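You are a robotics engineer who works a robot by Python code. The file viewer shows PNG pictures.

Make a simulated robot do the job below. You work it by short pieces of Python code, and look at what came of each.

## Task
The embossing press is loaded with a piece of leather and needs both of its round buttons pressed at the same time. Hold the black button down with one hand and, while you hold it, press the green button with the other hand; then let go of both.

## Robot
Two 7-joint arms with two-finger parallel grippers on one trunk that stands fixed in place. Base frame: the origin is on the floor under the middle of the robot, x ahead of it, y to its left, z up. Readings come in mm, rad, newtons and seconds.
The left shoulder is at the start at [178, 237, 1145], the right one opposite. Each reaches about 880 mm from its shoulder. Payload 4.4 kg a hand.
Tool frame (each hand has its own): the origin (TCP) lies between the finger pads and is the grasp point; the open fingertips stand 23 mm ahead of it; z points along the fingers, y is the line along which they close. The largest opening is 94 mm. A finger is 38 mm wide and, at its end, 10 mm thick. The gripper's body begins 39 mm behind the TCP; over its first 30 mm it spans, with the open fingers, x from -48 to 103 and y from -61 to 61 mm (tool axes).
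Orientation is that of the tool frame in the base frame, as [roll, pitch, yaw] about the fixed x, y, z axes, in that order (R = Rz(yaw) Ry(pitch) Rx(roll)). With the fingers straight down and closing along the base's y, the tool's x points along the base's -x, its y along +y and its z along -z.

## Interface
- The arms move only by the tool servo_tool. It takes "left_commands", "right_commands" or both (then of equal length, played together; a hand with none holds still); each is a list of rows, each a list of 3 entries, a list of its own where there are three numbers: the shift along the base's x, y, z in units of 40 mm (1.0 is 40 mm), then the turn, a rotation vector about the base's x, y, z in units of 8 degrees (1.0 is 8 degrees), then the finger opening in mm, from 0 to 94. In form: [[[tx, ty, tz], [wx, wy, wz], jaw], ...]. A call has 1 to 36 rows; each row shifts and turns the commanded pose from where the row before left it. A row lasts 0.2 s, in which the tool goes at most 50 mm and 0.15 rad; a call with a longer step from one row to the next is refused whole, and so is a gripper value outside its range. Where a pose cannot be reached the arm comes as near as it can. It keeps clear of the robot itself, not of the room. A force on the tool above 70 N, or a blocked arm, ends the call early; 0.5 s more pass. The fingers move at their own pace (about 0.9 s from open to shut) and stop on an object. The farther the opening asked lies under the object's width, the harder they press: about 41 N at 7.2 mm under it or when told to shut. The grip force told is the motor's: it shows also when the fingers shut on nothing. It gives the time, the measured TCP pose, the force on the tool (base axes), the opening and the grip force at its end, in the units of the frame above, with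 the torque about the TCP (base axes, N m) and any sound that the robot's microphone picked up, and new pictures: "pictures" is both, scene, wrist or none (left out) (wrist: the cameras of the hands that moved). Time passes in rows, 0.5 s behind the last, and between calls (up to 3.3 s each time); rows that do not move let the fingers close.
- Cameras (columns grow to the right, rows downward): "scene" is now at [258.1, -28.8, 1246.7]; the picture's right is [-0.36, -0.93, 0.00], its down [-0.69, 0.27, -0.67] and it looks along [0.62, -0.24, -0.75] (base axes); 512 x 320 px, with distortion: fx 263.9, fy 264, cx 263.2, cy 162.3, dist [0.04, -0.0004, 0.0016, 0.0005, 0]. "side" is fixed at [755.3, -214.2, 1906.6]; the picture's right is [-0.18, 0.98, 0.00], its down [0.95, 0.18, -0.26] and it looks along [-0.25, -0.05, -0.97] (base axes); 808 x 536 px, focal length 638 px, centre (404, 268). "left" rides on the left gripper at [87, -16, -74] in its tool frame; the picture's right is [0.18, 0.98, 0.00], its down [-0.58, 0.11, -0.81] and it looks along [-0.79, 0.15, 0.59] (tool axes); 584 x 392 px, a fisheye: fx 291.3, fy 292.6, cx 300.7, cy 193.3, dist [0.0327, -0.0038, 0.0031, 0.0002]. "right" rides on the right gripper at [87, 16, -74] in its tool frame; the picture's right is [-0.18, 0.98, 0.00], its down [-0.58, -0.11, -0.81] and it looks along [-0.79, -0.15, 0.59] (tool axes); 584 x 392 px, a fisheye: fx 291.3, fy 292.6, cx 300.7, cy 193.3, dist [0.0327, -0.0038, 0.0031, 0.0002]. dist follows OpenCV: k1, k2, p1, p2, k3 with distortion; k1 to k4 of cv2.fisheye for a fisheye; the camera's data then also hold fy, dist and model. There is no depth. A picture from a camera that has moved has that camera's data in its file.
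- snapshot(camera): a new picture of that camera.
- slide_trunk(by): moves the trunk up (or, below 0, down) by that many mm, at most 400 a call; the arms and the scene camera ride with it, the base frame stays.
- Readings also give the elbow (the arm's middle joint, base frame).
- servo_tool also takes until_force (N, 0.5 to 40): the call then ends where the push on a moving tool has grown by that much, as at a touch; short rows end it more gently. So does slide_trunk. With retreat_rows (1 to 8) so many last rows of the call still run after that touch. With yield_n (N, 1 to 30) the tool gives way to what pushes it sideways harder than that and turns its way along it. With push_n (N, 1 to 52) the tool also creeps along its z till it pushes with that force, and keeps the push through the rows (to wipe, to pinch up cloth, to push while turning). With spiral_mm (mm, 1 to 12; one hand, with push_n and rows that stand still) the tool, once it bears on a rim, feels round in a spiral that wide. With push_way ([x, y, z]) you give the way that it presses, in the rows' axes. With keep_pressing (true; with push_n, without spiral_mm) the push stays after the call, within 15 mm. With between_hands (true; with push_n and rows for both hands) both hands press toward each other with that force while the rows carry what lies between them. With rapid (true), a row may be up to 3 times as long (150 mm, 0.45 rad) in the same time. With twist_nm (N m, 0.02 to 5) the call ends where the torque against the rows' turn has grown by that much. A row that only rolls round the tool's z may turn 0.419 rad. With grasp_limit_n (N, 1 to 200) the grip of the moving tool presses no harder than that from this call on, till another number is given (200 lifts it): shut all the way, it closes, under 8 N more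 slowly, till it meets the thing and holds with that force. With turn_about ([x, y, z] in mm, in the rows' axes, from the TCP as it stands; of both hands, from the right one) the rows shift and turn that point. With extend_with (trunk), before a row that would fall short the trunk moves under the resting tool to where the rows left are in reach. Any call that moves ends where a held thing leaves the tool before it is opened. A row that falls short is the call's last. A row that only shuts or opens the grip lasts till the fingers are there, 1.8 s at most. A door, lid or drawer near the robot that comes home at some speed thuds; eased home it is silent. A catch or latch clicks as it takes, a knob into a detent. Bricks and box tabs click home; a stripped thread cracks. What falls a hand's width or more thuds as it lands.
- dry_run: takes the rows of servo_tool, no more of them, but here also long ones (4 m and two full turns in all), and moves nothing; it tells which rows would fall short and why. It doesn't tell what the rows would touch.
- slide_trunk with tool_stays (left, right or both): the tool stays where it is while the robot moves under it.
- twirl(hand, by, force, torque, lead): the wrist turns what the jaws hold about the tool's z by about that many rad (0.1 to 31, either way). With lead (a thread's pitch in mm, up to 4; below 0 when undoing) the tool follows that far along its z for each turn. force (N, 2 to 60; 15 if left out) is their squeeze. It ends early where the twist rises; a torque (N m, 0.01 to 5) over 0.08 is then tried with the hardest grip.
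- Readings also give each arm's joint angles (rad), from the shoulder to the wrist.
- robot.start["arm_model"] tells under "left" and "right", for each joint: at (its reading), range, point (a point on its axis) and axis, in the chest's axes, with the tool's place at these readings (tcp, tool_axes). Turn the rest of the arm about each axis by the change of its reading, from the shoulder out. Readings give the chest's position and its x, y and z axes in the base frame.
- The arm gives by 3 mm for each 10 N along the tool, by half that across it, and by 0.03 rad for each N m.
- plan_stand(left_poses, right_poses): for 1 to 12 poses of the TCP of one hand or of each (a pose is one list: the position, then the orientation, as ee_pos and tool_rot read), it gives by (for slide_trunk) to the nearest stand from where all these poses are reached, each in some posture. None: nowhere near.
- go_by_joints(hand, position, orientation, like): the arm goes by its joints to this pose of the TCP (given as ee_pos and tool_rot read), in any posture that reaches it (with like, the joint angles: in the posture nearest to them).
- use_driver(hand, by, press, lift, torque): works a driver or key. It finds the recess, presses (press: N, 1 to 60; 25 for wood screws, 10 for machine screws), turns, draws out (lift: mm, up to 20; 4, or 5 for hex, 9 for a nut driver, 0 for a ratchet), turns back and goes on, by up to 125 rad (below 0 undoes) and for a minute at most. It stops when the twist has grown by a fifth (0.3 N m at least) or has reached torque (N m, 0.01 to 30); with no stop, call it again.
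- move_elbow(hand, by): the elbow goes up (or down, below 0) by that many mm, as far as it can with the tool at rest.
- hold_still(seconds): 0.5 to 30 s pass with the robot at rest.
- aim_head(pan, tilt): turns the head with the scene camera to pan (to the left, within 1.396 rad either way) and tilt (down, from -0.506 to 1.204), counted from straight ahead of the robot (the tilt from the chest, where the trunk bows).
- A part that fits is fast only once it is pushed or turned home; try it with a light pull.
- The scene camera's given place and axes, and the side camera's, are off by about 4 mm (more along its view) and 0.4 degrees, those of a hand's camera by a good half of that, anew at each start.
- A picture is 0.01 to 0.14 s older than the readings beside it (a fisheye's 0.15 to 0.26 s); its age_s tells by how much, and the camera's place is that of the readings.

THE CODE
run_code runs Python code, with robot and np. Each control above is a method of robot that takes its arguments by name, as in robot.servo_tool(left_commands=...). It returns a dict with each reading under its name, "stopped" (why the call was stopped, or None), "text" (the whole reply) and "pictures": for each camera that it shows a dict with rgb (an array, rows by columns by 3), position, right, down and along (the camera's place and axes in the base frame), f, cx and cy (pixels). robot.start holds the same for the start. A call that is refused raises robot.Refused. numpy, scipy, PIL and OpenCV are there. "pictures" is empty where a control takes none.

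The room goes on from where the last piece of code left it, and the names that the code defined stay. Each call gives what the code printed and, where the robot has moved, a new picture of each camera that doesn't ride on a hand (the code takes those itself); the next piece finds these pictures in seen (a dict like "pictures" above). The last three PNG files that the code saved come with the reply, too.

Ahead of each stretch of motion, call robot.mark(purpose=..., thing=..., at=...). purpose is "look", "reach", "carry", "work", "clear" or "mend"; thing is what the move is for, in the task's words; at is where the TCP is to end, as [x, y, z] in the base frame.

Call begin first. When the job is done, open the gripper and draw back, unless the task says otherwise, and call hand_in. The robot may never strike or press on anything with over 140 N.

Request:
begin()

```text
The code runs in /workdir/runs/start0.
clock: 0.0
left_ee_pos: [619.7, 31.2, 1122.5]
left_tool_rot: [3.14, -0.002, -3.14]
left_force: [0.1, 0.5, 0.1]
left_torque: [-0.02, 0.0, 0.02]
left_width: 94.0
left_gripper_force: 0.0
left_joint angles: [1.824, 0.75, -0.857, 1.761, -1.51, 1.963, -1.728]
left_elbow: [539.6, 339.6, 1149.5]
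right_ee_pos: [410.8, -385.6, 1180.4]
right_tool_rot: [-3.141, 0.001, -3.141]
right_force: [0.2, 0.1, -0.6]
right_torque: [0.01, 0.0, 0.03]
right_width: 94.0
right_gripper_force: 0.0
right_joint angles: [1.161, 2.454, -0.522, 2.311, -0.796, 1.414, -2.684]
right_elbow: [93.8, -517.0, 1374.3]
trunk travel left (down, up): [-144.0, 244.0]
chest position: [130.9, 0.3, 1136.4]
chest axes: [[0.9236, 0.0004, -0.3834], [-0.0004, 1.0, 0.0], [0.3834, 0.0001, 0.9236]]
head pan, tilt: [-0.372, 0.841]
at 0 s; pictures: scene, side
```

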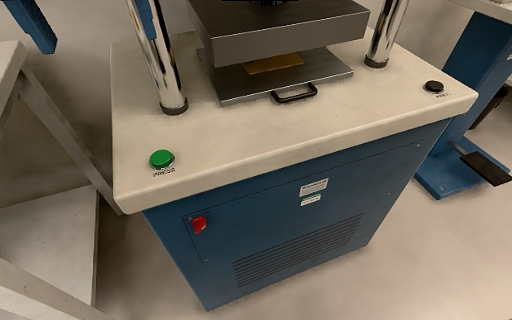

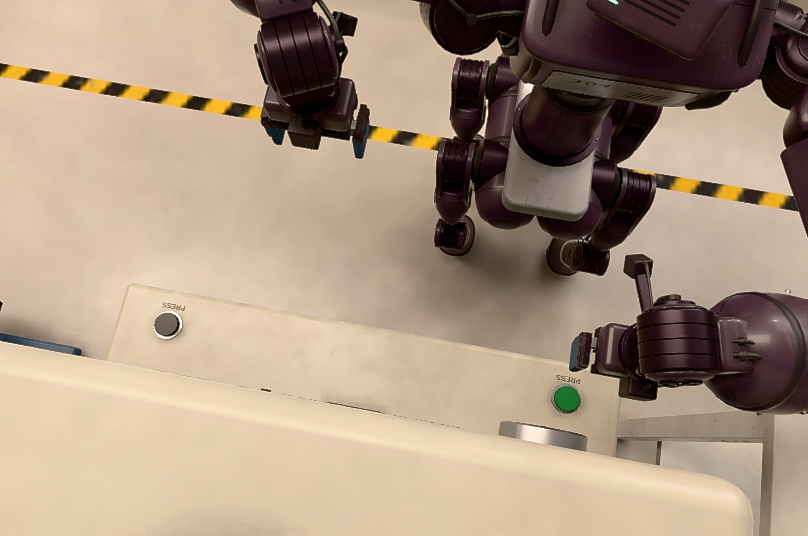

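```python
import cv2
from PIL import Image
print(robot.start.keys())
P=robot.start['pictures']
for k,v in P.items():
    print(k,{a:b for a,b in v.items() if a!='rgb'})
print(robot.start['arm_model'])
def up(p,name,box=None,s=3):
    im=Image.fromarray(p['rgb'])
    if box: im=im.crop(box)
    im=im.resize((int(im.width*s),int(im.height*s)),Image.LANCZOS); im.save(name)
up(P['scene'],'scene.png',s=3)
L=robot.snapshot(camera='left'); R=robot.snapshot(camera='right')
print(L['text'])
up(L['pictures']['left'],'l.png',s=2);up(R['pictures']['right'],'r.png',s=2)
```

```text
dict_keys(['stopped', 'text', 'clock', 'left_ee_pos', 'left_tool_rot', 'left_force', 'left_torque', 'left_width', 'left_gripper_force', 'left_joint angles', 'left_elbow', 'right_ee_pos', 'right_tool_rot', 'right_force', 'right_torque', 'right_width', 'right_gripper_force', 'right_joint angles', 'right_elbow', 'trunk travel left (down, up)', 'chest position', 'chest axes', 'head pan, tilt', 'pictures', 'arm_model'])
scene {'position': array([ 258.1,  -28.8, 1246.7]), 'right': array([-0.3629, -0.9318,  0.    ]), 'down': array([-0.6944,  0.2704, -0.6668]), 'along': array([ 0.6214, -0.242 , -0.7452]), 'f': 263.9, 'cx': 263.2, 'cy': 162.3, 'fy': 264.0, 'dist': array([ 0.04  , -0.0004,  0.0016,  0.0005,  0.    ]), 'model': 'radial', 'age_s': 0.042}
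right {'position': array([ 323.9, -369.4, 1254.4]), 'right': array([ 1.842e-01,  9.829e-01, -1.000e-04]), 'down': array([ 0.5816, -0.1089,  0.8062]), 'along': array([ 0.7924, -0.1485, -0.5917]), 'f': 291.3, 'cx': 300.7, 'cy': 193.3, 'fy': 292.6, 'dist': array([ 0.0327, -0.0038,  0.0031,  0.0002]), 'model': 'fisheye', 'age_s': 0.233}
left {'position': array([ 532.8,   14.6, 1197.3]), 'right': array([-0.1851,  0.9827,  0.0022]), 'down': array([0.5812, 0.1077, 0.8066]), 'along': array([ 0.7924,  0.1505, -0.5911]), 'f': 291.3, 'cx': 300.7, 'cy': 193.3, 'fy': 292.6, 'dist': array([ 0.0327, -0.0038,  0.0031,  0.0002]), 'model': 'fisheye', 'age_s': 0.188}
side {'position': array([ 755.3, -214.2, 1906.6]), 'right': array([-0.1831,  0.9831,  0.    ]), 'down': array([ 0.9505,  0.177 , -0.2555]), 'along': array([-0.2512, -0.0468, -0.9668]), 'f': 638.3, 'cx': 404.0, 'cy': 268.0, 'age_s': 0.069}
{'left': {'at': [1.82335, 0.75049, -0.85765, 1.76121, -1.50971, 1.96315, -1.72823], 'range': [[-1.15192, 2.96706], [-0.40143, 2.56563], [-2.56563, 2.56563], [0.03491, 2.51327], [-2.86234, 2.86234], [-2.00713, 2.00713], [-3.00197, 3.00197]], 'point': [[20.0, 170.8, 0.0], [41.2, 236.7, 26.1], [139.1, 276.0, 64.7], [372.4, 340.3, 170.0], [399.1, 245.1, 228.8], [396.2, 30.6, 324.9], [417.3, 30.6, 274.1]], 'axis': [[0.0, -0.9553, -0.2955], [-0.2498, -0.2862, 0.925], [-0.8717, -0.3495, -0.3435], [0.4648, -0.3673, -0.8057], [0.0124, 0.9125, -0.4089], [0.912, 0.1573, 0.3787], [-0.3835, -0.0001, 0.9236]], 'slides': [False, False, False, False, False, False, False], 'tcp': [458.3, 30.6, 175.3], 'tool_axes': [[-0.9236, -0.0005, -0.3835], [-0.0005, 1.0, -0.0001], [0.3835, 0.0001, -0.9236]]}, 'right': {'at': [1.16064, 2.45446, -0.52255, 2.31047, -0.79604, 1.41459, -2.68397], 'range': [[-1.15192, 2.96706],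 [-0.40143, 2.56563], [-2.56563, 2.56563], [0.03491, 2.51327], [-2.86234, 2.86234], [-2.00713, 2.00713], [-3.00197, 3.00197]], 'point': [[20.0, -170.8, 0.0], [40.0, -240.9, 12.6], [-16.7, -323.1, 63.8], [-126.1, -517.5, 205.1], [-25.3, -488.0, 252.0], [181.0, -385.4, 298.0], [202.1, -385.4, 247.2]], 'axis': [[0.0, -0.9553, 0.2955], [-0.3988, -0.271, -0.8761], [-0.5054, -0.7322, 0.4565], [-0.464, 0.6767, 0.5717], [0.8781, 0.4367, 0.1958], [-0.4083, 0.897, -0.1694], [0.3832, 0.0, -0.9237]], 'slides': [False, False, False, False, False, False, False], 'tcp': [243.1, -385.4, 148.4], 'tool_axes': [[-0.9237, -0.0002, -0.3832], [-0.0002, 1.0, -0.0001], [0.3832, 0.0, -0.9237]]}}
taken
at 0 s; pictures: scene.png, l.png, r.png
```

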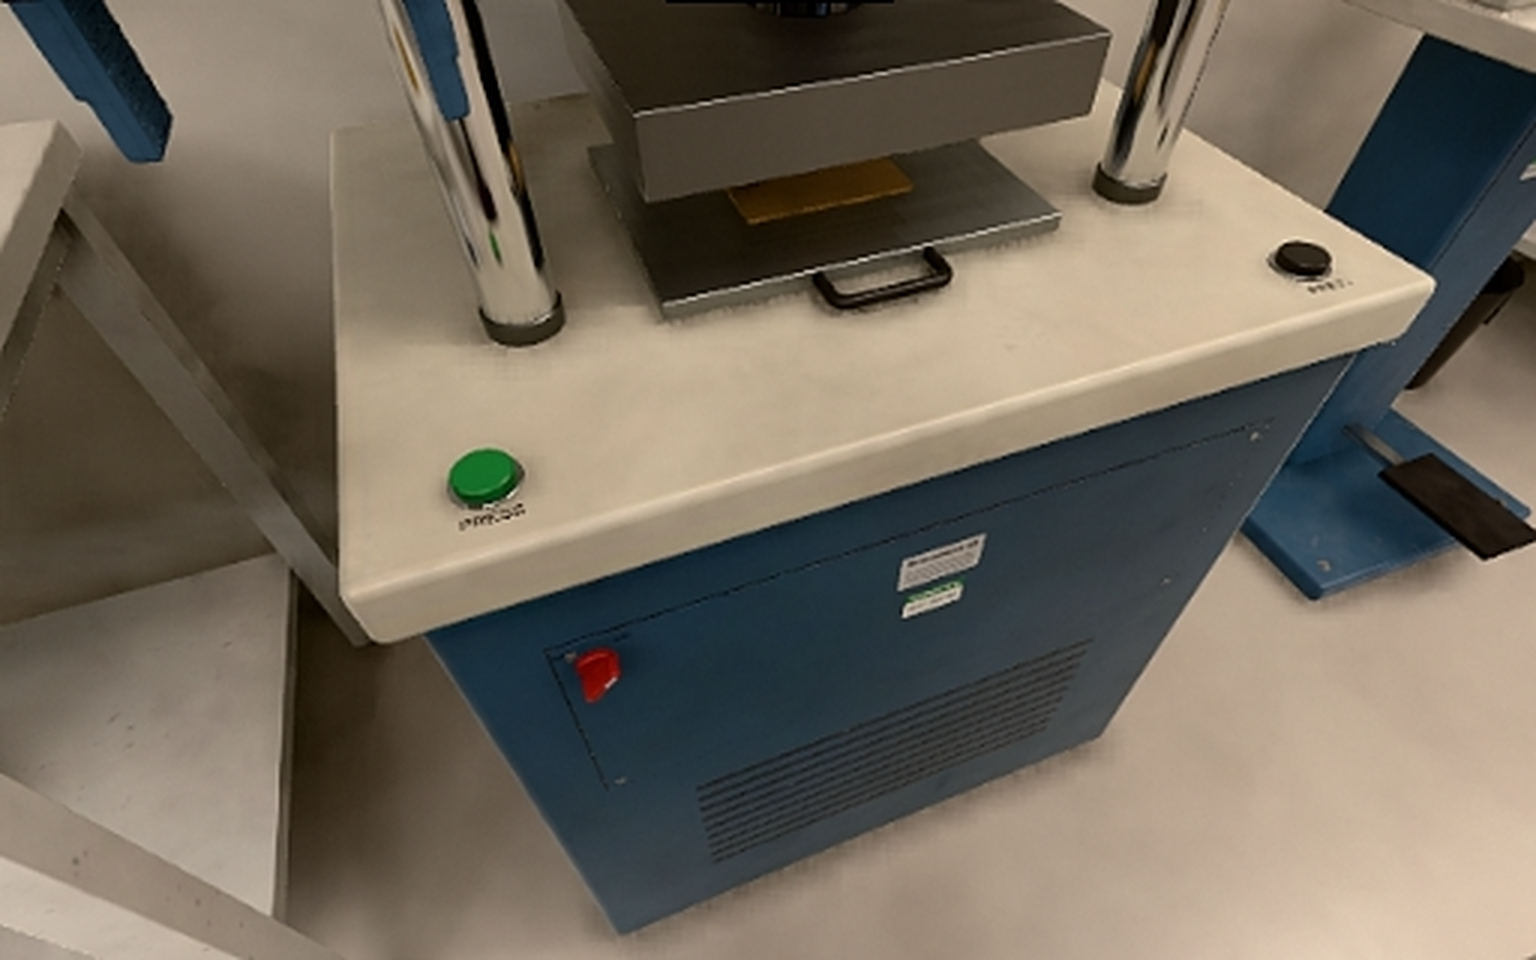

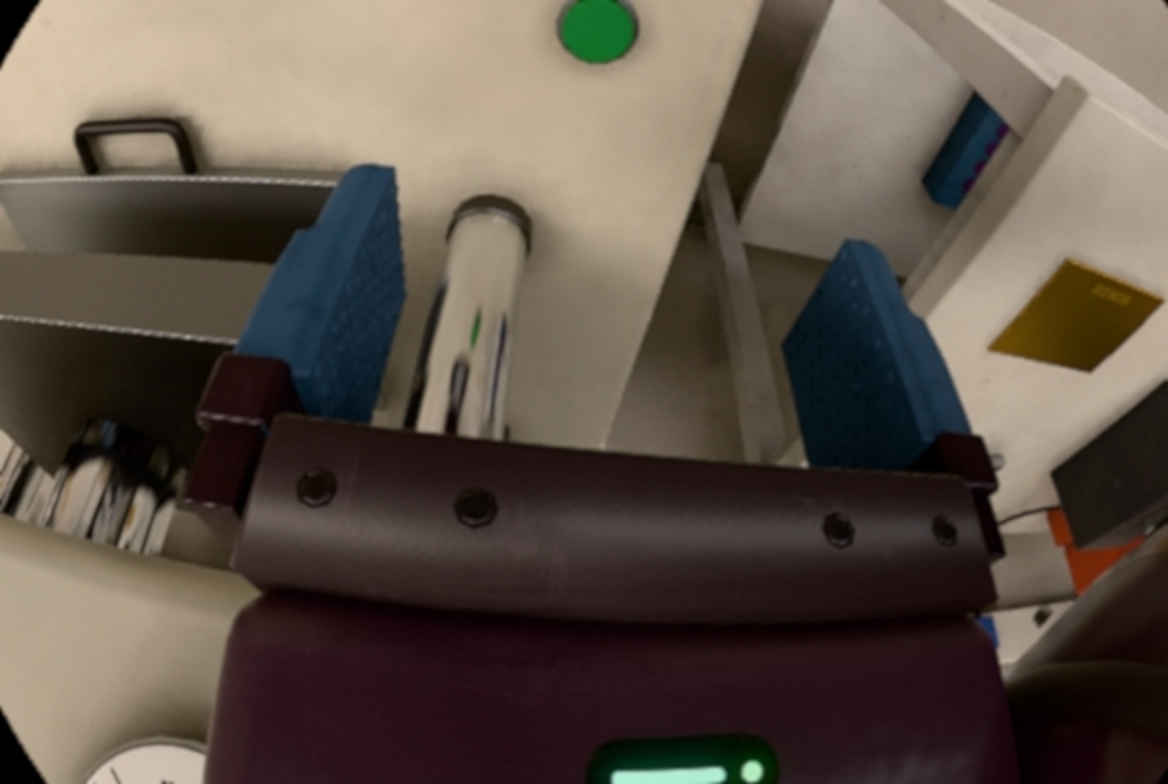

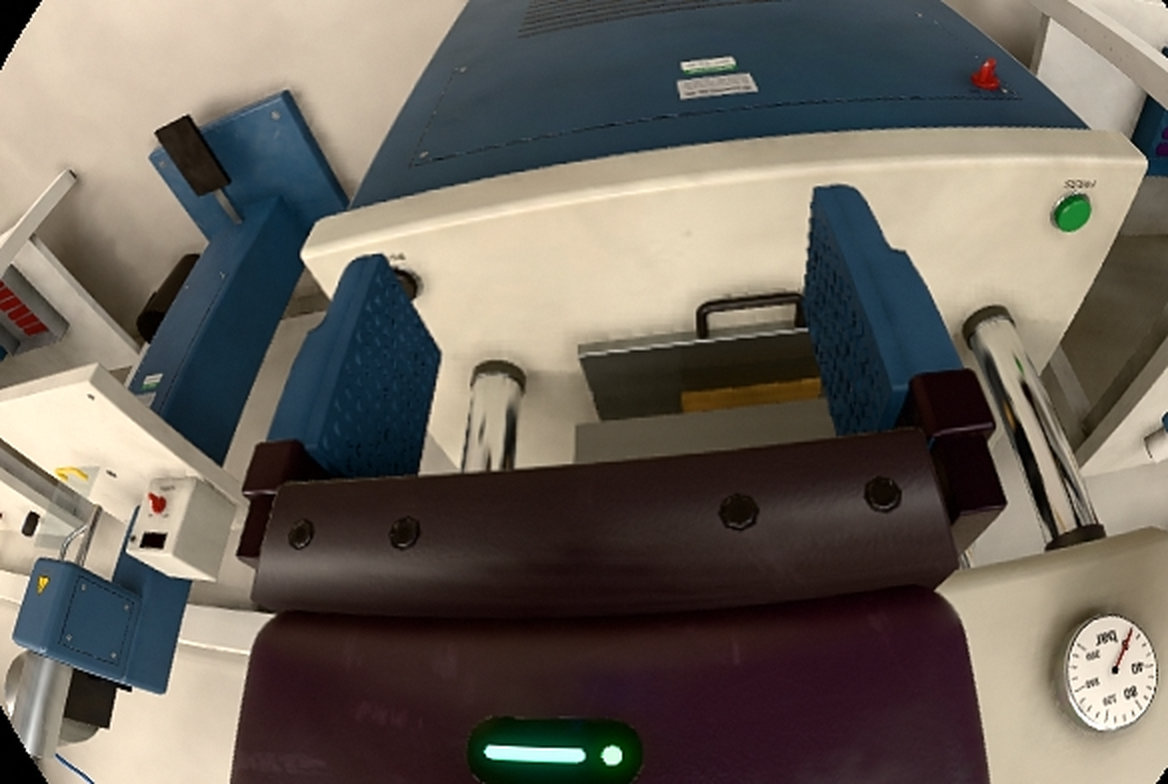

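```python
def ray(p,u,v):
    K=np.array([[p['f'],0,p['cx']],[0,p.get('fy',p['f']),p['cy']],[0,0,1.]])
    pt=np.array([[[u,v]]],float)
    m=p.get('model')
    if m=='fisheye': x,y=cv2.fisheye.undistortPoints(pt,K,np.array(p['dist'],float))[0,0]
    elif m=='radial': x,y=cv2.undistortPoints(pt,K,np.array(p['dist'],float))[0,0]
    else: x,y=(u-p['cx'])/p['f'],(v-p['cy'])/p['f']
    d=x*np.array(p['right'])+y*np.array(p['down'])+np.array(p['along'])
    return np.array(p['position'],float),d/np.linalg.norm(d)
def proj(p,X):
    d=np.array(X,float)-p['position']
    c=np.array([d@p['right'],d@p['down'],d@p['along']])
    K=np.array([[p['f'],0,p['cx']],[0,p.get('fy',p['f']),p['cy']],[0,0,1.]])
    m=p.get('model')
    if m=='fisheye': return cv2.fisheye.projectPoints(c.reshape(1,1,3),np.zeros(3),np.zeros(3),K,np.array(p['dist'],float))[0].ravel()
    return cv2.projectPoints(c.reshape(1,1,3),np.zeros(3),np.zeros(3),K,np.array(p.get('dist',np.zeros(5)),float))[0].ravel()
def tri(rs):
    A=np.zeros((3,3));b=np.zeros(3)
    for o,d in rs:
        M=np.eye(3)-np.outer(d,d);A+=M;b+=M@o
    X=np.linalg.solve(A,b)
    return X,[round(float(np.linalg.norm(np.cross(X-o,d))),1) for o,d in rs]
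def atz(r,z):
    o,d=r;return o+d*(z-o[2])/d[2]
def tiles(items,name,h=24,s=10):
    out=[]
    for p,(u,v) in items:
        im=Image.fromarray(p['rgb']).crop((u-h,v-h,u+h,v+h)).resize((2*h*s,2*h*s),Image.BICUBIC)
        out.append(np.array(im))
    Image.fromarray(np.hstack(out)).save(name)
tiles([(P['scene'],(161,160)),(P['side'],(567,399)),(P['left'],(299,15)),(P['right'],(536,106))],'g.png',s=8)
tiles([(P['scene'],(434,87)),(P['side'],(167,324)),(P['right'],(202,142))],'b.png',s=8)
for k in P:
    a=P[k]['rgb'].astype(int)
    m=((a[...,1]-a[...,0]>50)&(a[...,1]-a[...,2]>30)).astype(np.uint8)
    n,l,st,c=cv2.connectedComponentsWithStats(m)
    print(k,[(st[i].tolist(),c[i].round(1).tolist()) for i in range(1,n) if st[i,4]>50])
up(P['side'],'side.png',s=2)
```

```text
scene [([150, 150, 21, 16, 264], [160.4, 157.8])]
right [([528, 98, 17, 18, 215], [536.0, 106.6]), ([294, 372, 11, 13, 96], [298.3, 377.9])]
left [([281, 0, 36, 31, 878], [298.4, 14.5]), ([372, 379, 9, 11, 64], [376.3, 384.1])]
side [([555, 387, 24, 24, 454], [566.5, 398.2])]
at 0 s; pictures: g.png, b.png, side.png
```

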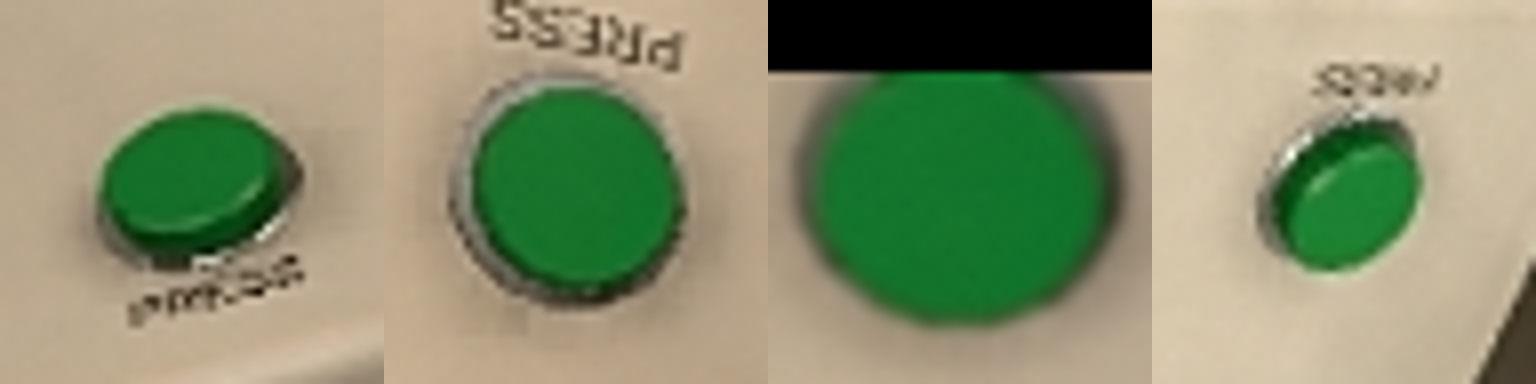

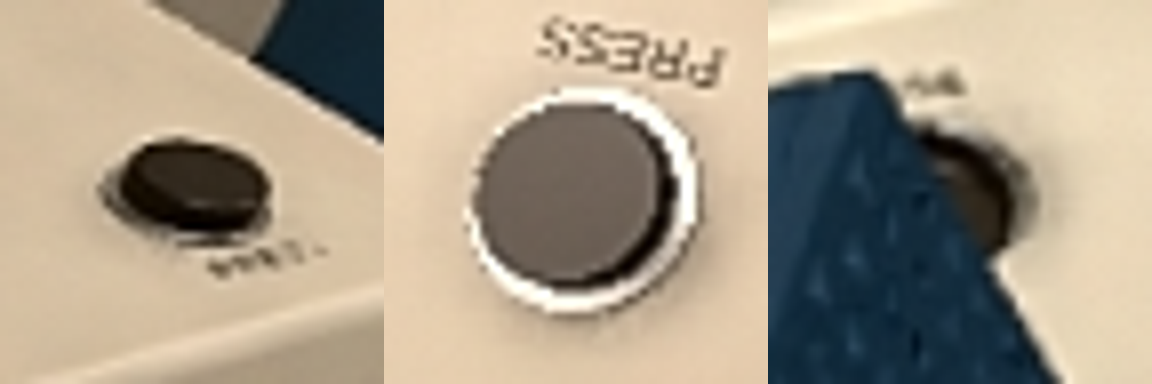

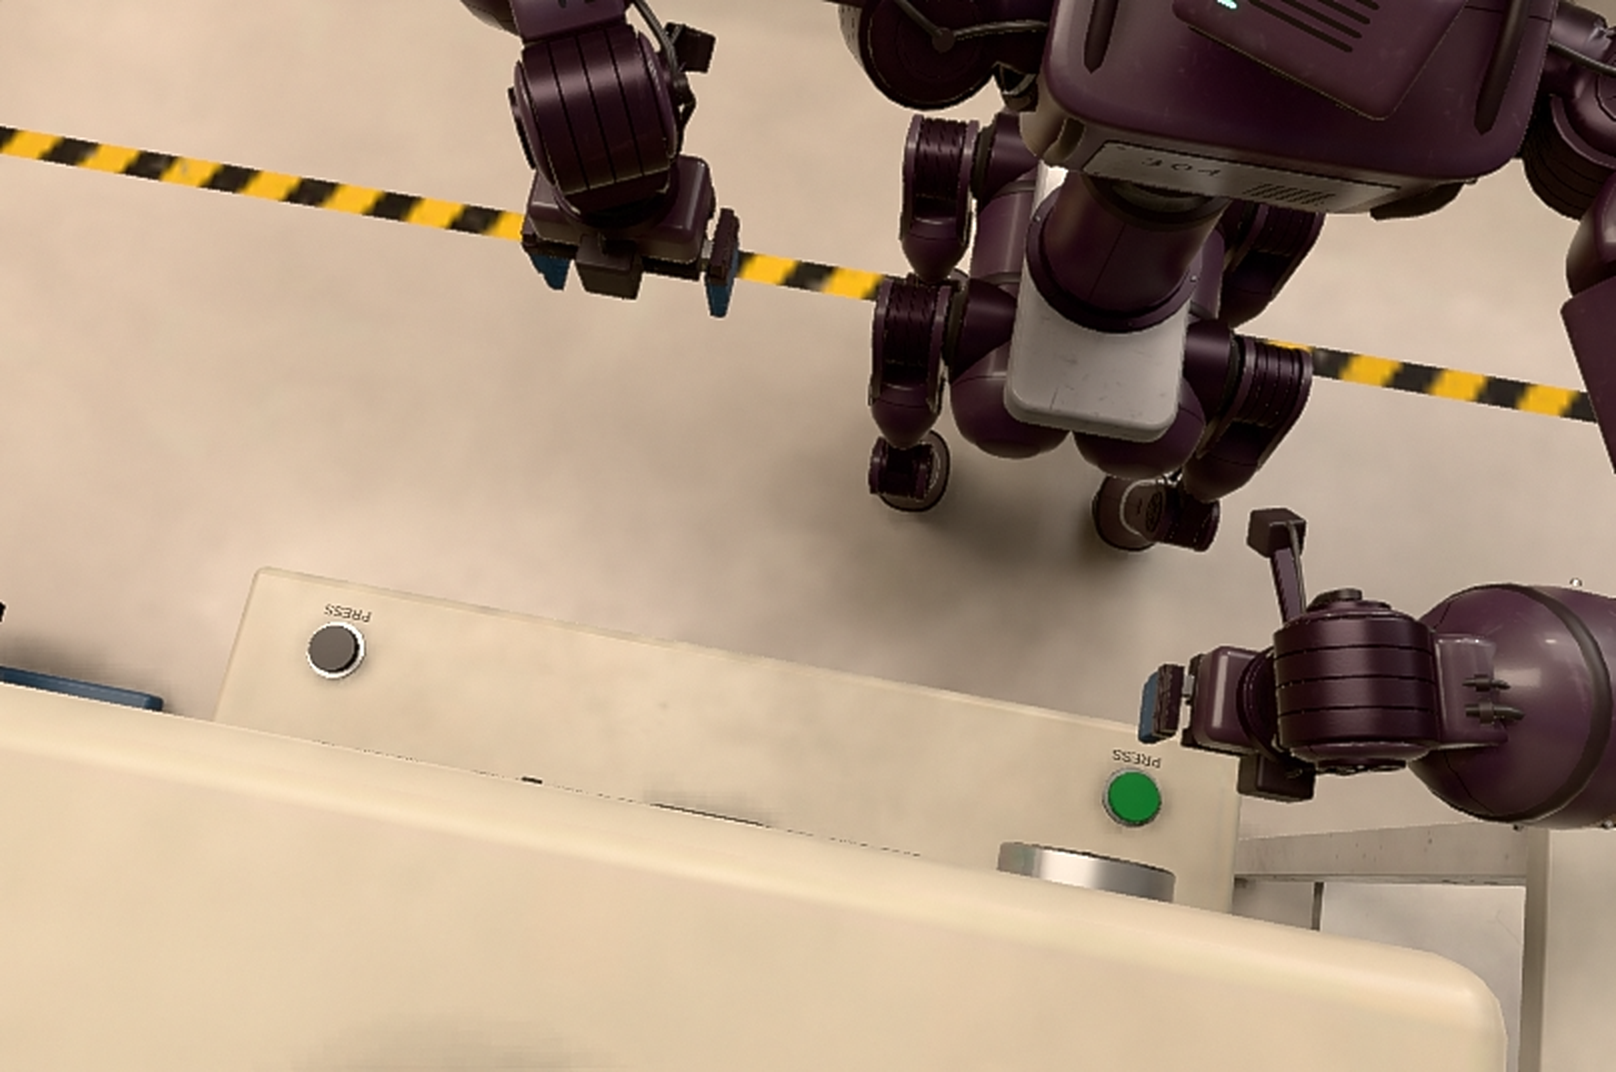

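```python
rg=[ray(P['scene'],160.25,156.5),ray(P['side'],566.75,397.75),ray(P['left'],298.5,14.5),ray(P['right'],536.75,107.25)]
G,e=tri(rg);print('G',G,e)
for r in rg: print(atz(r,G[2]))
print(tri(rg[:2]))
rb=[ray(P['scene'],434.5,84.25),ray(P['side'],165.25,323.5)]
B,e=tri(rb);print('B',B,e)
for r in rb: print(atz(r,G[2]))
print(proj(P['right'],B))
# columns
print('colL',tri([ray(P['scene'],522/3,318/3),ray(P['left'],489/2,230/2),ray(P['right'],988/2,326/2)]))
print('colR',tri([ray(P['scene'],1130/3,182/3),ray(P['right'],498/2,380/2)]))
print('table corners',tri([ray(P['scene'],1432/3,280/3),ray(P['side'],130,285),ray(P['right'],303/2,252/2)]),tri([ray(P['scene'],343/3,595/3),ray(P['right'],1145/2,160/2)]))
print('gauge',tri([ray(P['side'],543,424),ray(P['right'],1112/2,672/2)]))
print('platen',tri([ray(P['scene'],637/3,114/3),ray(P['left'],230/2,340/2)]))
# head front lower edge in right cam and left cam
for x in (650,680,700,720,750):
    out=[]
    for p,(u,v) in [(P['right'],(500,283)),(P['left'],(60,276)),(P['side'],(560,447))]:
        o,d=ray(p,u,v); out.append((o+d*(x-o[0])/d[0]).round(0))
    print(x,out)
```

```text
G [648.7901585   29.73458613 872.78614594] [5.1, 0.6, 6.2, 3.5]
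[656.11311962  29.34278303 872.78614594]
[649.07731222  29.19433405 872.78614594]
[643.8728765   33.76563615 872.78614594]
[647.66431556  24.86237579 872.78614594]
(array([649.7007357 ,  28.11083466, 878.72297509]), [0.3, 0.3])
B [ 649.96602007 -629.26670892  882.74651434] [2.4, 2.4]
[ 659.8629333  -648.65582859  872.78614594]
[ 650.69986821 -631.40788616  872.78614594]
[195.71277108 149.19685217]
colL (array([807.60445617, -18.98881815, 869.14740531]), [4.5, 5.2, 2.1])
colR (array([ 787.98856707, -567.49419558,  887.59250386]), [2.9, 2.9])
table corners (array([ 594.14114133, -709.92434564,  864.93443452]), [6.8, 3.7, 7.6]) (array([600.27701366, 118.38127594, 851.52852925]), [2.7, 2.7])
gauge (array([ 719.46012161,  -82.34758845, 1250.65681482]), [2.8, 2.8])
platen (array([ 734.16113894, -118.09911328, 1043.6243019 ]), [0.3, 0.3])
650 [array([ 650., -194., 1172.]), array([ 650.,  -70., 1169.]), array([  650.,   657., -1813.])]
680 [array([ 680., -178., 1165.]), array([ 680.,  -92., 1161.]), array([ 680.,  408., -753.])]
700 [array([ 700., -167., 1160.]), array([ 700., -107., 1157.]), array([700., 243., -47.])]
720 [array([ 720., -156., 1155.]), array([ 720., -121., 1152.]), array([720.,  78., 660.])]
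750 [array([ 750., -140., 1147.]), array([ 750., -143., 1144.]), array([ 750., -170., 1719.])]
at 0 s; pictures: none, as the robot has not moved
```

```python
def path_rows(p0,p1,c,n,jaw):
    p0,p1,c=[np.array(a,float) for a in (p0,p1,c)]
    t=np.linspace(0,1,n+1); s=(3*t**2-2*t**3)[:,None]
    pts=(1-s)**2*p0+2*s*(1-s)*c+s**2*p1
    d=np.diff(pts,axis=0)
    print('max step',np.linalg.norm(d,axis=1).max())
    return [[(x/40).tolist(),[0,0,0],jaw] for x in d]
l0=np.array(robot.start['left_ee_pos']);r0=np.array(robot.start['right_ee_pos'])
lh=np.array([648,29,938.]);rh=np.array([650,-630,938.])
LR=path_rows(l0,lh,[645,29,1020],15,0)
RR=path_rows(r0,rh,[620,-600,1090],15,0)
dn=[[[0,0,-1.3],[0,0,0],0]]
print(robot.dry_run(left_commands=LR+dn,right_commands=RR+dn)['text'])
```

```text
max step 18.77063443662369
max step 45.71910382067859
right hand would fall short: row 10, 11, 12, 13, 14, 15, 16 (row 10: joint 7 at its end (1 is at the shoulder); short by 21.0 mm and 0.0 rad; another posture of the arm reaches the last pose; with extend_with the robot looks for a place from which the rows are in reach)
at 0 s; pictures: scene, side
```

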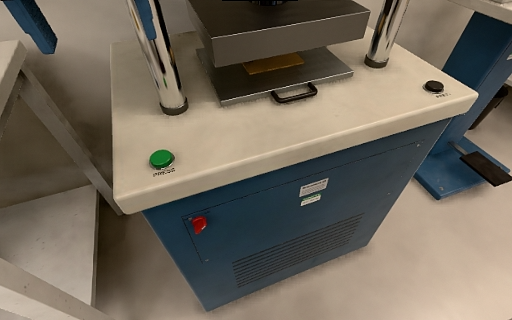

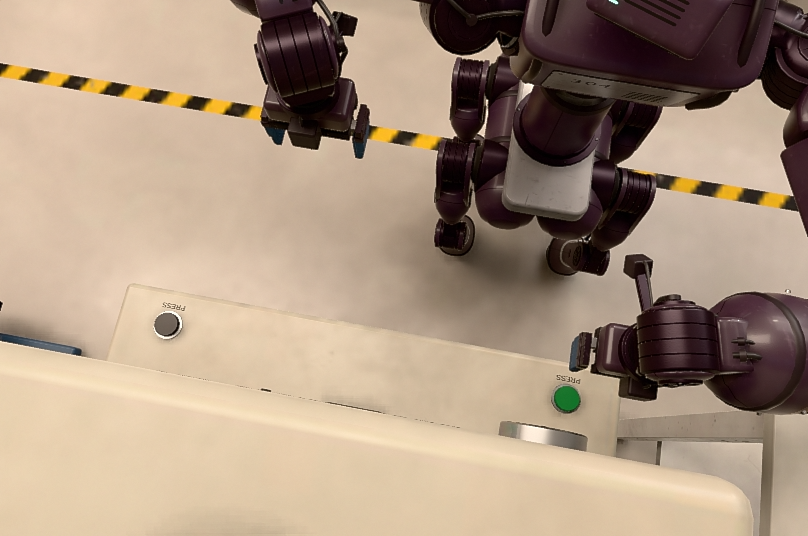

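```python
def path_rows(p0,p1,c,n,jaw,yaw=0):
    p0,p1,c=[np.array(a,float) for a in (p0,p1,c)]
    t=np.linspace(0,1,n+1); s=(3*t**2-2*t**3)[:,None]
    pts=(1-s)**2*p0+2*s*(1-s)*c+s**2*p1
    d=np.diff(pts,axis=0); ds=np.diff(s[:,0])
    return [[(x/40).tolist(),[0,0,float(yaw*w/8)],jaw] for x,w in zip(d,ds)]
for yaw in (-20,-30,-45,-60):
    RR=path_rows(r0,rh,[620,-600,1090],15,0,yaw)
    print(yaw,robot.dry_run(left_commands=LR+dn,right_commands=RR+dn)['text'])
```

```text
-20 every row is in reach
-30 every row is in reach
-45 every row is in reach
-60 every row is in reach
at 0 s; pictures: scene, side
```

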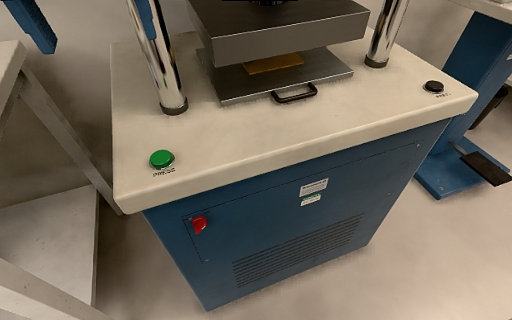

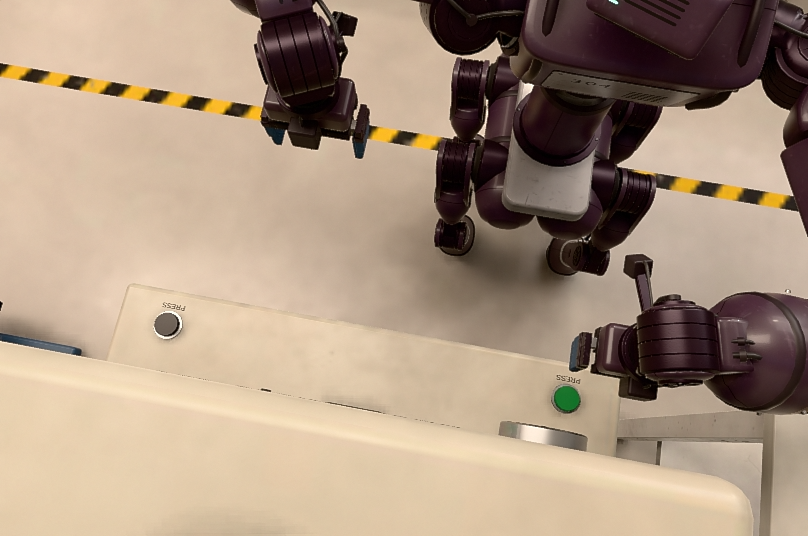

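```python
lh=np.array([648,29,930.]);rh=np.array([650,-631,930.])
LR=path_rows(l0,lh,[645,29,1020],15,0)
RR=path_rows(r0,rh,[620,-600,1090],15,0,-35)
print(robot.dry_run(left_commands=LR+dn,right_commands=RR+dn)['text'])
robot.mark(purpose='reach',thing='black button (right hand) and green button (left hand)',at=rh.tolist())
r=robot.servo_tool(left_commands=LR,right_commands=RR,pictures='both')
print(r['text'])
H={k:robot.snapshot(camera=k)['pictures'][k] for k in ('left','right','scene')}
up(H['left'],'l.png',s=2);up(H['right'],'r.png',s=2);up(H['scene'],'scene.png',s=3)
```

```text
every row is in reach
clock: 3.5
left_ee_pos: [648.8, 28.0, 929.3]
left_tool_rot: [3.139, -0.002, -3.141]
left_force: [-0.4, -0.2, 0.0]
left_torque: [0.0, 0.01, 0.0]
left_width: 0.2
left_gripper_force: 28.9
left_joint angles: [1.691, 0.757, -1.208, 1.721, -1.698, 1.576, -1.824]
left_elbow: [531.1, 355.3, 1093.2]
right_ee_pos: [649.5, -631.9, 929.8]
right_tool_rot: [3.141, 0.002, 2.531]
right_force: [-0.1, -0.3, 0.3]
right_torque: [0.02, 0.01, 0.05]
right_width: 0.0
right_gripper_force: 22.4
right_joint angles: [1.018, 1.564, -0.726, 1.258, -1.506, 1.438, -2.555]
right_elbow: [306.6, -589.9, 1136.6]
left joints allow a turn about the tool's z of: [1.047, -4.887]
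right joints allow a turn about the tool's z of: [5.585, -0.349]
trunk travel left (down, up): [-144.0, 244.0]
chest position: [130.9, 0.1, 1136.3]
chest axes: [[0.9235, 0.0001, -0.3837], [0.0, 1.0, 0.0001], [0.3837, -0.0001, 0.9235]]
head pan, tilt: [-0.372, 0.841]
at 3 s; pictures: scene, side, l.png, r.png, scene.png
```

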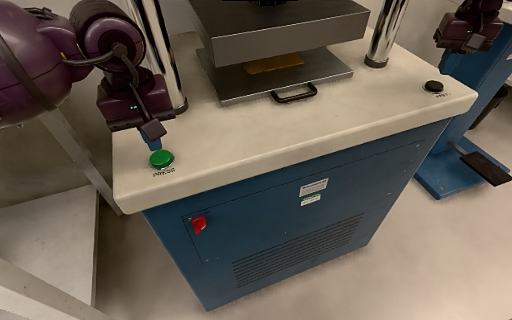

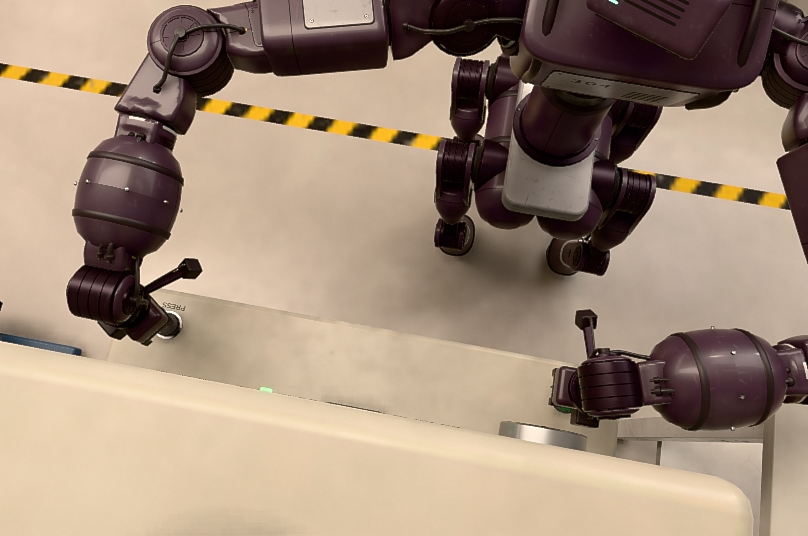

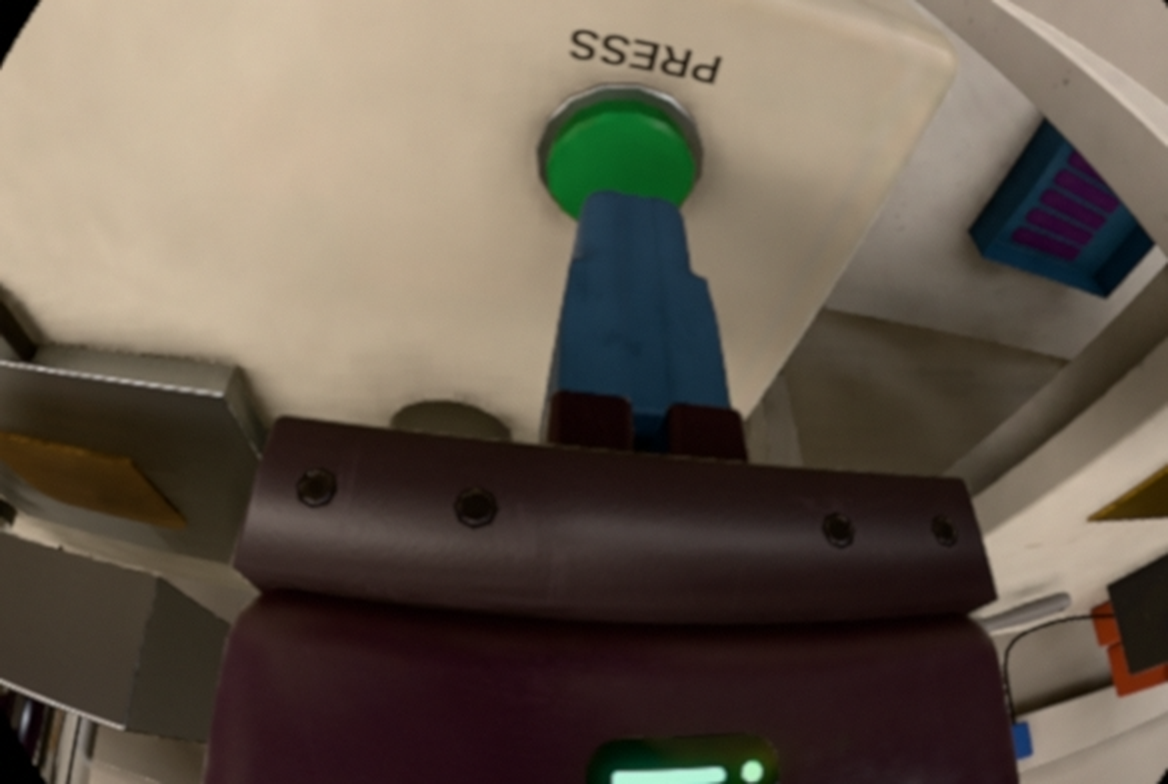

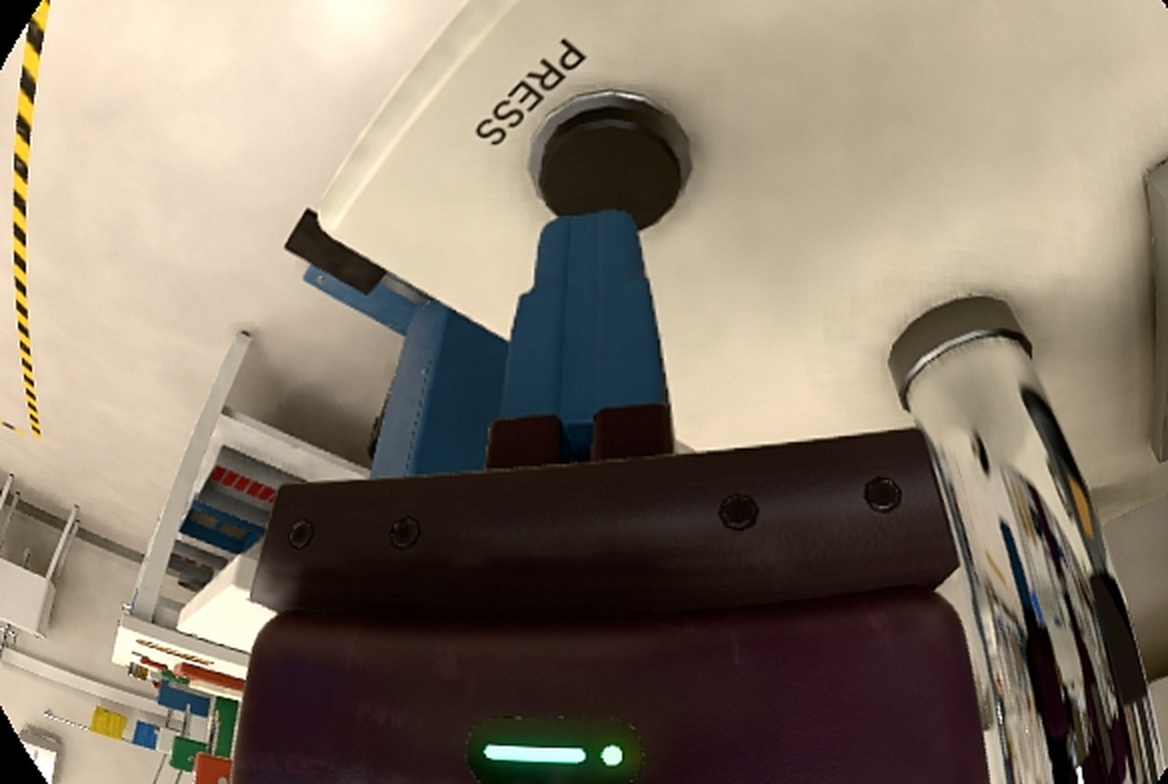

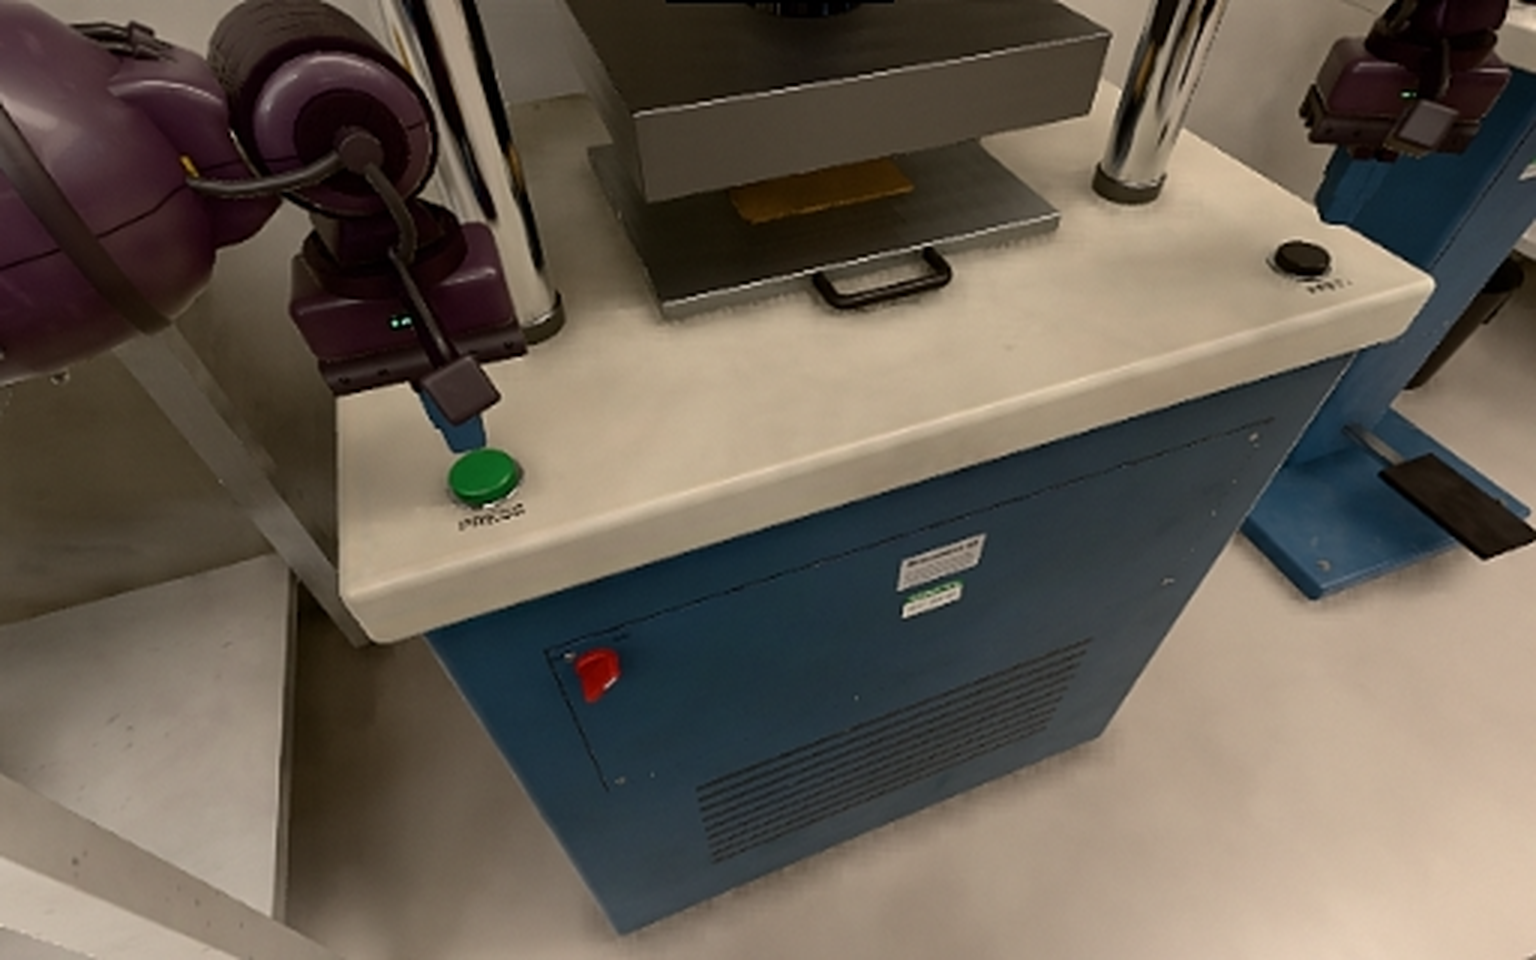

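```python
from scipy.optimize import least_squares
def circ(p,pts,z):
    X=np.array([atz(ray(p,u/2-.25,v/2-.25),z)[:2] for u,v in pts])
    f=lambda q:np.linalg.norm(X-q[:2],axis=1)-q[2]
    s=least_squares(f,[*X.mean(0),20]);return s.x.round(1),np.abs(s.fun).max().round(1)
gp=[(546,170),(556,138),(585,116),(620,110),(660,119),(688,144),(696,172),(686,200),(556,199),(575,218)]
bp=[(541,180),(552,148),(580,127),(612,121),(650,130),(674,152),(681,178),(670,208),(645,229),(552,210)]
for z in (870,874,878,882):
    print(z,circ(H['left'],gp,z),circ(H['right'],bp,z))
cg=circ(H['left'],gp,876)[0];cb=circ(H['right'],bp,876)[0]
rg2=ray(H['left'],*proj(H['left'],[cg[0],cg[1],876]));rb2=ray(H['right'],*proj(H['right'],[cb[0],cb[1],876]))
print(tri(rg+[rg2]*4),tri(rb+[rb2]*4))
print('diam side',24.9*(np.array([649,29,877])-P['side']['position'])@P['side']['along']/638.3)
```

```text
870 (array([644.9,  31.7,  19.5]), np.float64(0.5)) (array([ 651.9, -630.5,   18.7]), np.float64(0.2))
874 (array([642.4,  31.1,  18.9]), np.float64(0.5)) (array([ 650. , -628.6,   18.2]), np.float64(0.2))
878 (array([639.8,  30.5,  18.3]), np.float64(0.5)) (array([ 648. , -626.7,   17.6]), np.float64(0.2))
882 (array([637.3,  29.8,  17.7]), np.float64(0.5)) (array([ 646.1, -624.9,   17. ]), np.float64(0.2))
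(array([647.46265671,  31.09708543, 869.92968674]), [8.3, 1.8, 3.8, 4.1, 2.3, 2.3, 2.3, 2.3]) (array([ 647.57898968, -626.44820081,  881.52876912]), [4.0, 4.3, 1.5, 1.5, 1.5, 1.5])
diam side 39.428761071596426
at 3 s; pictures: none, as the robot has not moved
```

```python
def row(d,jaw=0): return [(np.array(d,float)/40).tolist(),[0,0,0],jaw]
robot.mark(purpose='work',thing='black button',at=[649,-628,891])
rows=[row([-0.1,0.7,-5])]*5+[row([0,0,-3])]*8
r=robot.servo_tool(right_commands=rows,until_force=4,pictures='none')
print(r['text'])
if r['stopped']:
    r=robot.servo_tool(right_commands=[row([0,0,0])]*4,push_n=18,keep_pressing=True,pictures='wrist')
    print(r['text'])
up(robot.snapshot(camera='right')['pictures']['right'],'r.png',s=2)
```

```text
clock: 6.4
left_ee_pos: [648.7, 28.0, 929.6]
left_tool_rot: [3.139, -0.002, -3.141]
left_force: [-0.7, 0.0, 0.2]
left_torque: [0.01, -0.03, 0.01]
left_width: 0.2
left_gripper_force: 28.3
left_joint angles: [1.691, 0.757, -1.206, 1.721, -1.698, 1.578, -1.824]
left_elbow: [531.9, 354.3, 1093.9]
right_ee_pos: [649.4, -627.9, 893.0]
right_tool_rot: [3.139, 0.002, 2.528]
right_force: [0.3, -0.1, 2.1]
right_torque: [0.04, 0.06, -0.01]
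right_width: 0.0
right_gripper_force: 22.6
right_joint angles: [0.984, 1.522, -0.742, 1.251, -1.529, 1.381, -2.546]
right_elbow: [309.1, -593.4, 1118.8]
right joints allow a turn about the tool's z of: [5.411, -0.349]
trunk travel left (down, up): [-144.0, 244.0]
chest position: [130.8, 0.4, 1136.3]
chest axes: [[0.9234, -0.0001, -0.3837], [0.0, 1.0, -0.0002], [0.3837, 0.0002, 0.9234]]
head pan, tilt: [-0.372, 0.841]
heard: click
stopped in row 12 (right hand): the force on the tool changed by as much as was asked; the commanded pose now lies on the row's line, as far along as the tool got
clock: 7.4
left_ee_pos: [647.5, 29.7, 930.0]
left_tool_rot: [3.14, -0.002, -3.141]
left_force: [1.0, -0.1, 1.0]
left_mean force: [0.37, -0.11, 0.02]
left_torque: [0.03, 0.01, 0.0]
left_width: 0.2
left_gripper_force: 28.0
left_joint angles: [1.688, 0.756, -1.208, 1.719, -1.698, 1.574, -1.826]
left_elbow: [531.9, 354.3, 1093.9]
right_ee_pos: [650.4, -626.7, 890.9]
right_tool_rot: [3.136, 0.005, 2.53]
right_force: [-0.6, 1.3, 19.1]
right_mean force: [-0.22, 0.73, 12.26]
right_still pressing with: 18
right_torque: [0.12, 0.07, 0.03]
right_width: 0.0
right_gripper_force: 21.8
right_joint angles: [0.983, 1.515, -0.742, 1.243, -1.531, 1.375, -2.552]
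right_elbow: [310.1, -588.9, 1117.7]
right joints allow a turn about the tool's z of: [5.411, -0.349]
trunk travel left (down, up): [-144.0, 244.0]
chest position: [127.7, 1.7, 1136.7]
chest axes: [[0.9243, -0.0005, -0.3816], [0.0, 1.0, -0.0014], [0.3816, 0.0013, 0.9243]]
head pan, tilt: [-0.372, 0.841]
at 7 s; pictures: scene, side, r.png
```

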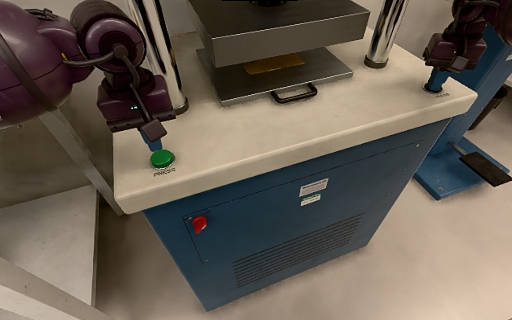

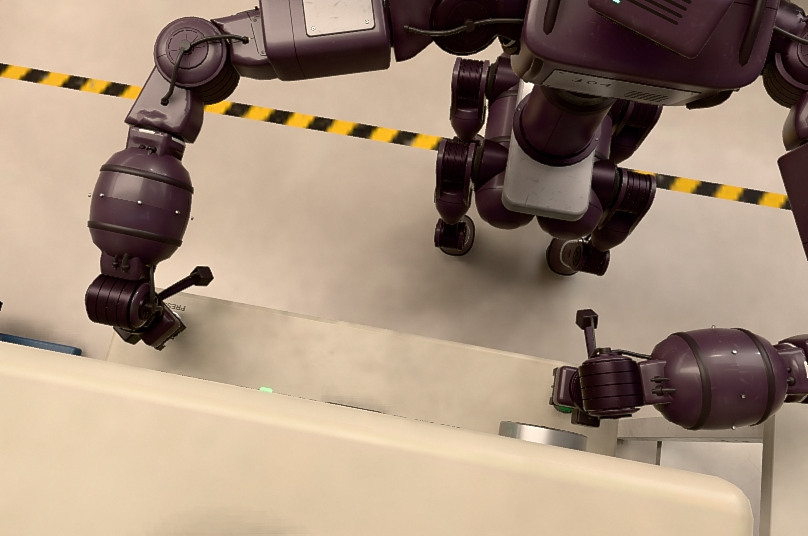

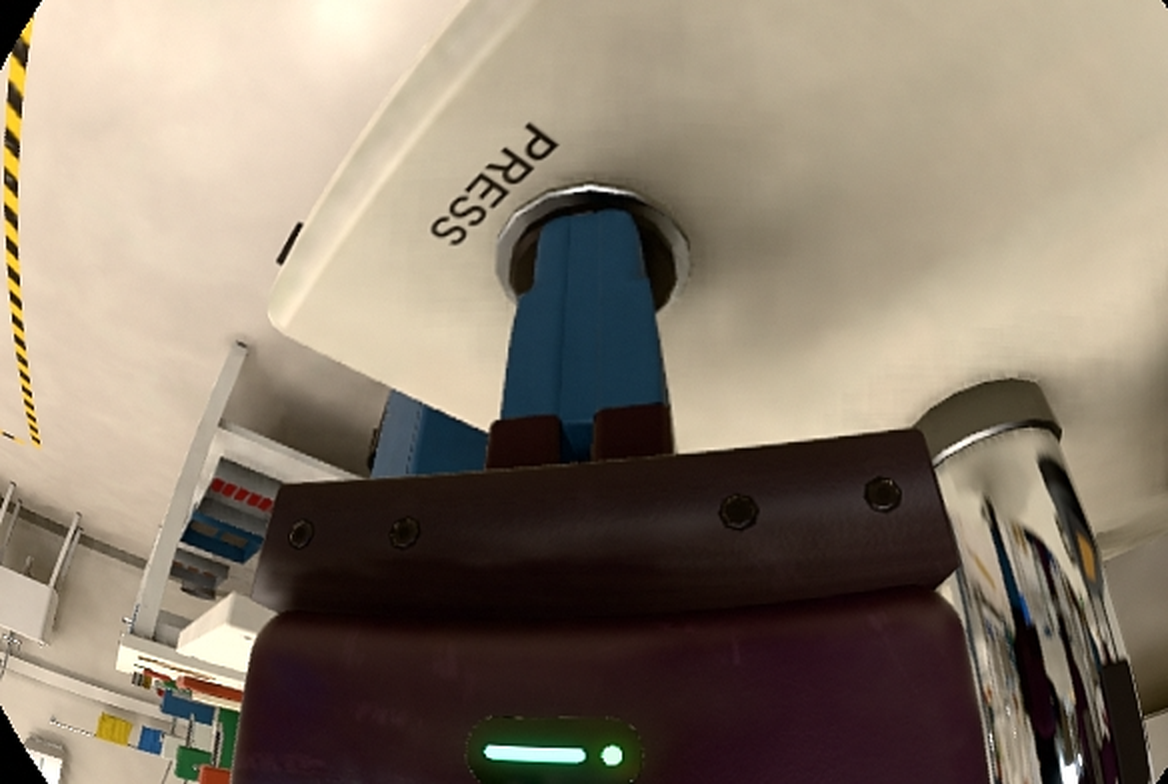

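```python
robot.mark(purpose='work',thing='green button',at=[644,31,890])
rows=[row([-0.7,0.3,-5])]*5+[row([0,0,-3])]*6
r=robot.servo_tool(left_commands=rows,until_force=20,pictures='both')
print(r['text'])
H2={k:robot.snapshot(camera=k)['pictures'][k] for k in ('left','right','scene')}
up(H2['left'],'l.png',s=2);up(H2['right'],'r.png',s=2);up(H2['scene'],'scene.png',s=3)
```

```text
clock: 9.8
left_ee_pos: [643.3, 30.2, 891.0]
left_tool_rot: [-3.141, 0.0, -3.141]
left_force: [-1.2, -1.2, 8.5]
left_torque: [0.0, 0.09, -0.05]
left_width: 0.2
left_gripper_force: 28.0
left_joint angles: [1.637, 0.742, -1.241, 1.71, -1.756, 1.525, -1.827]
left_elbow: [526.1, 357.1, 1074.7]
right_ee_pos: [650.3, -626.7, 890.9]
right_tool_rot: [3.135, 0.005, 2.532]
right_force: [1.4, 1.4, 17.0]
right_still pressing with: 18
right_torque: [0.14, 0.08, -0.03]
right_width: 0.0
right_gripper_force: 22.4
right_joint angles: [0.983, 1.515, -0.74, 1.243, -1.529, 1.374, -2.552]
right_elbow: [310.1, -588.9, 1117.7]
left joints allow a turn about the tool's z of: [1.047, -5.061]
trunk travel left (down, up): [-144.0, 244.0]
chest position: [127.5, 1.3, 1136.7]
chest axes: [[0.9244, -0.0004, -0.3814], [0.0, 1.0, -0.0011], [0.3814, 0.001, 0.9244]]
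head pan, tilt: [-0.372, 0.841]
heard: click
at 10 s; pictures: scene, side, l.png, r.png, scene.png
```

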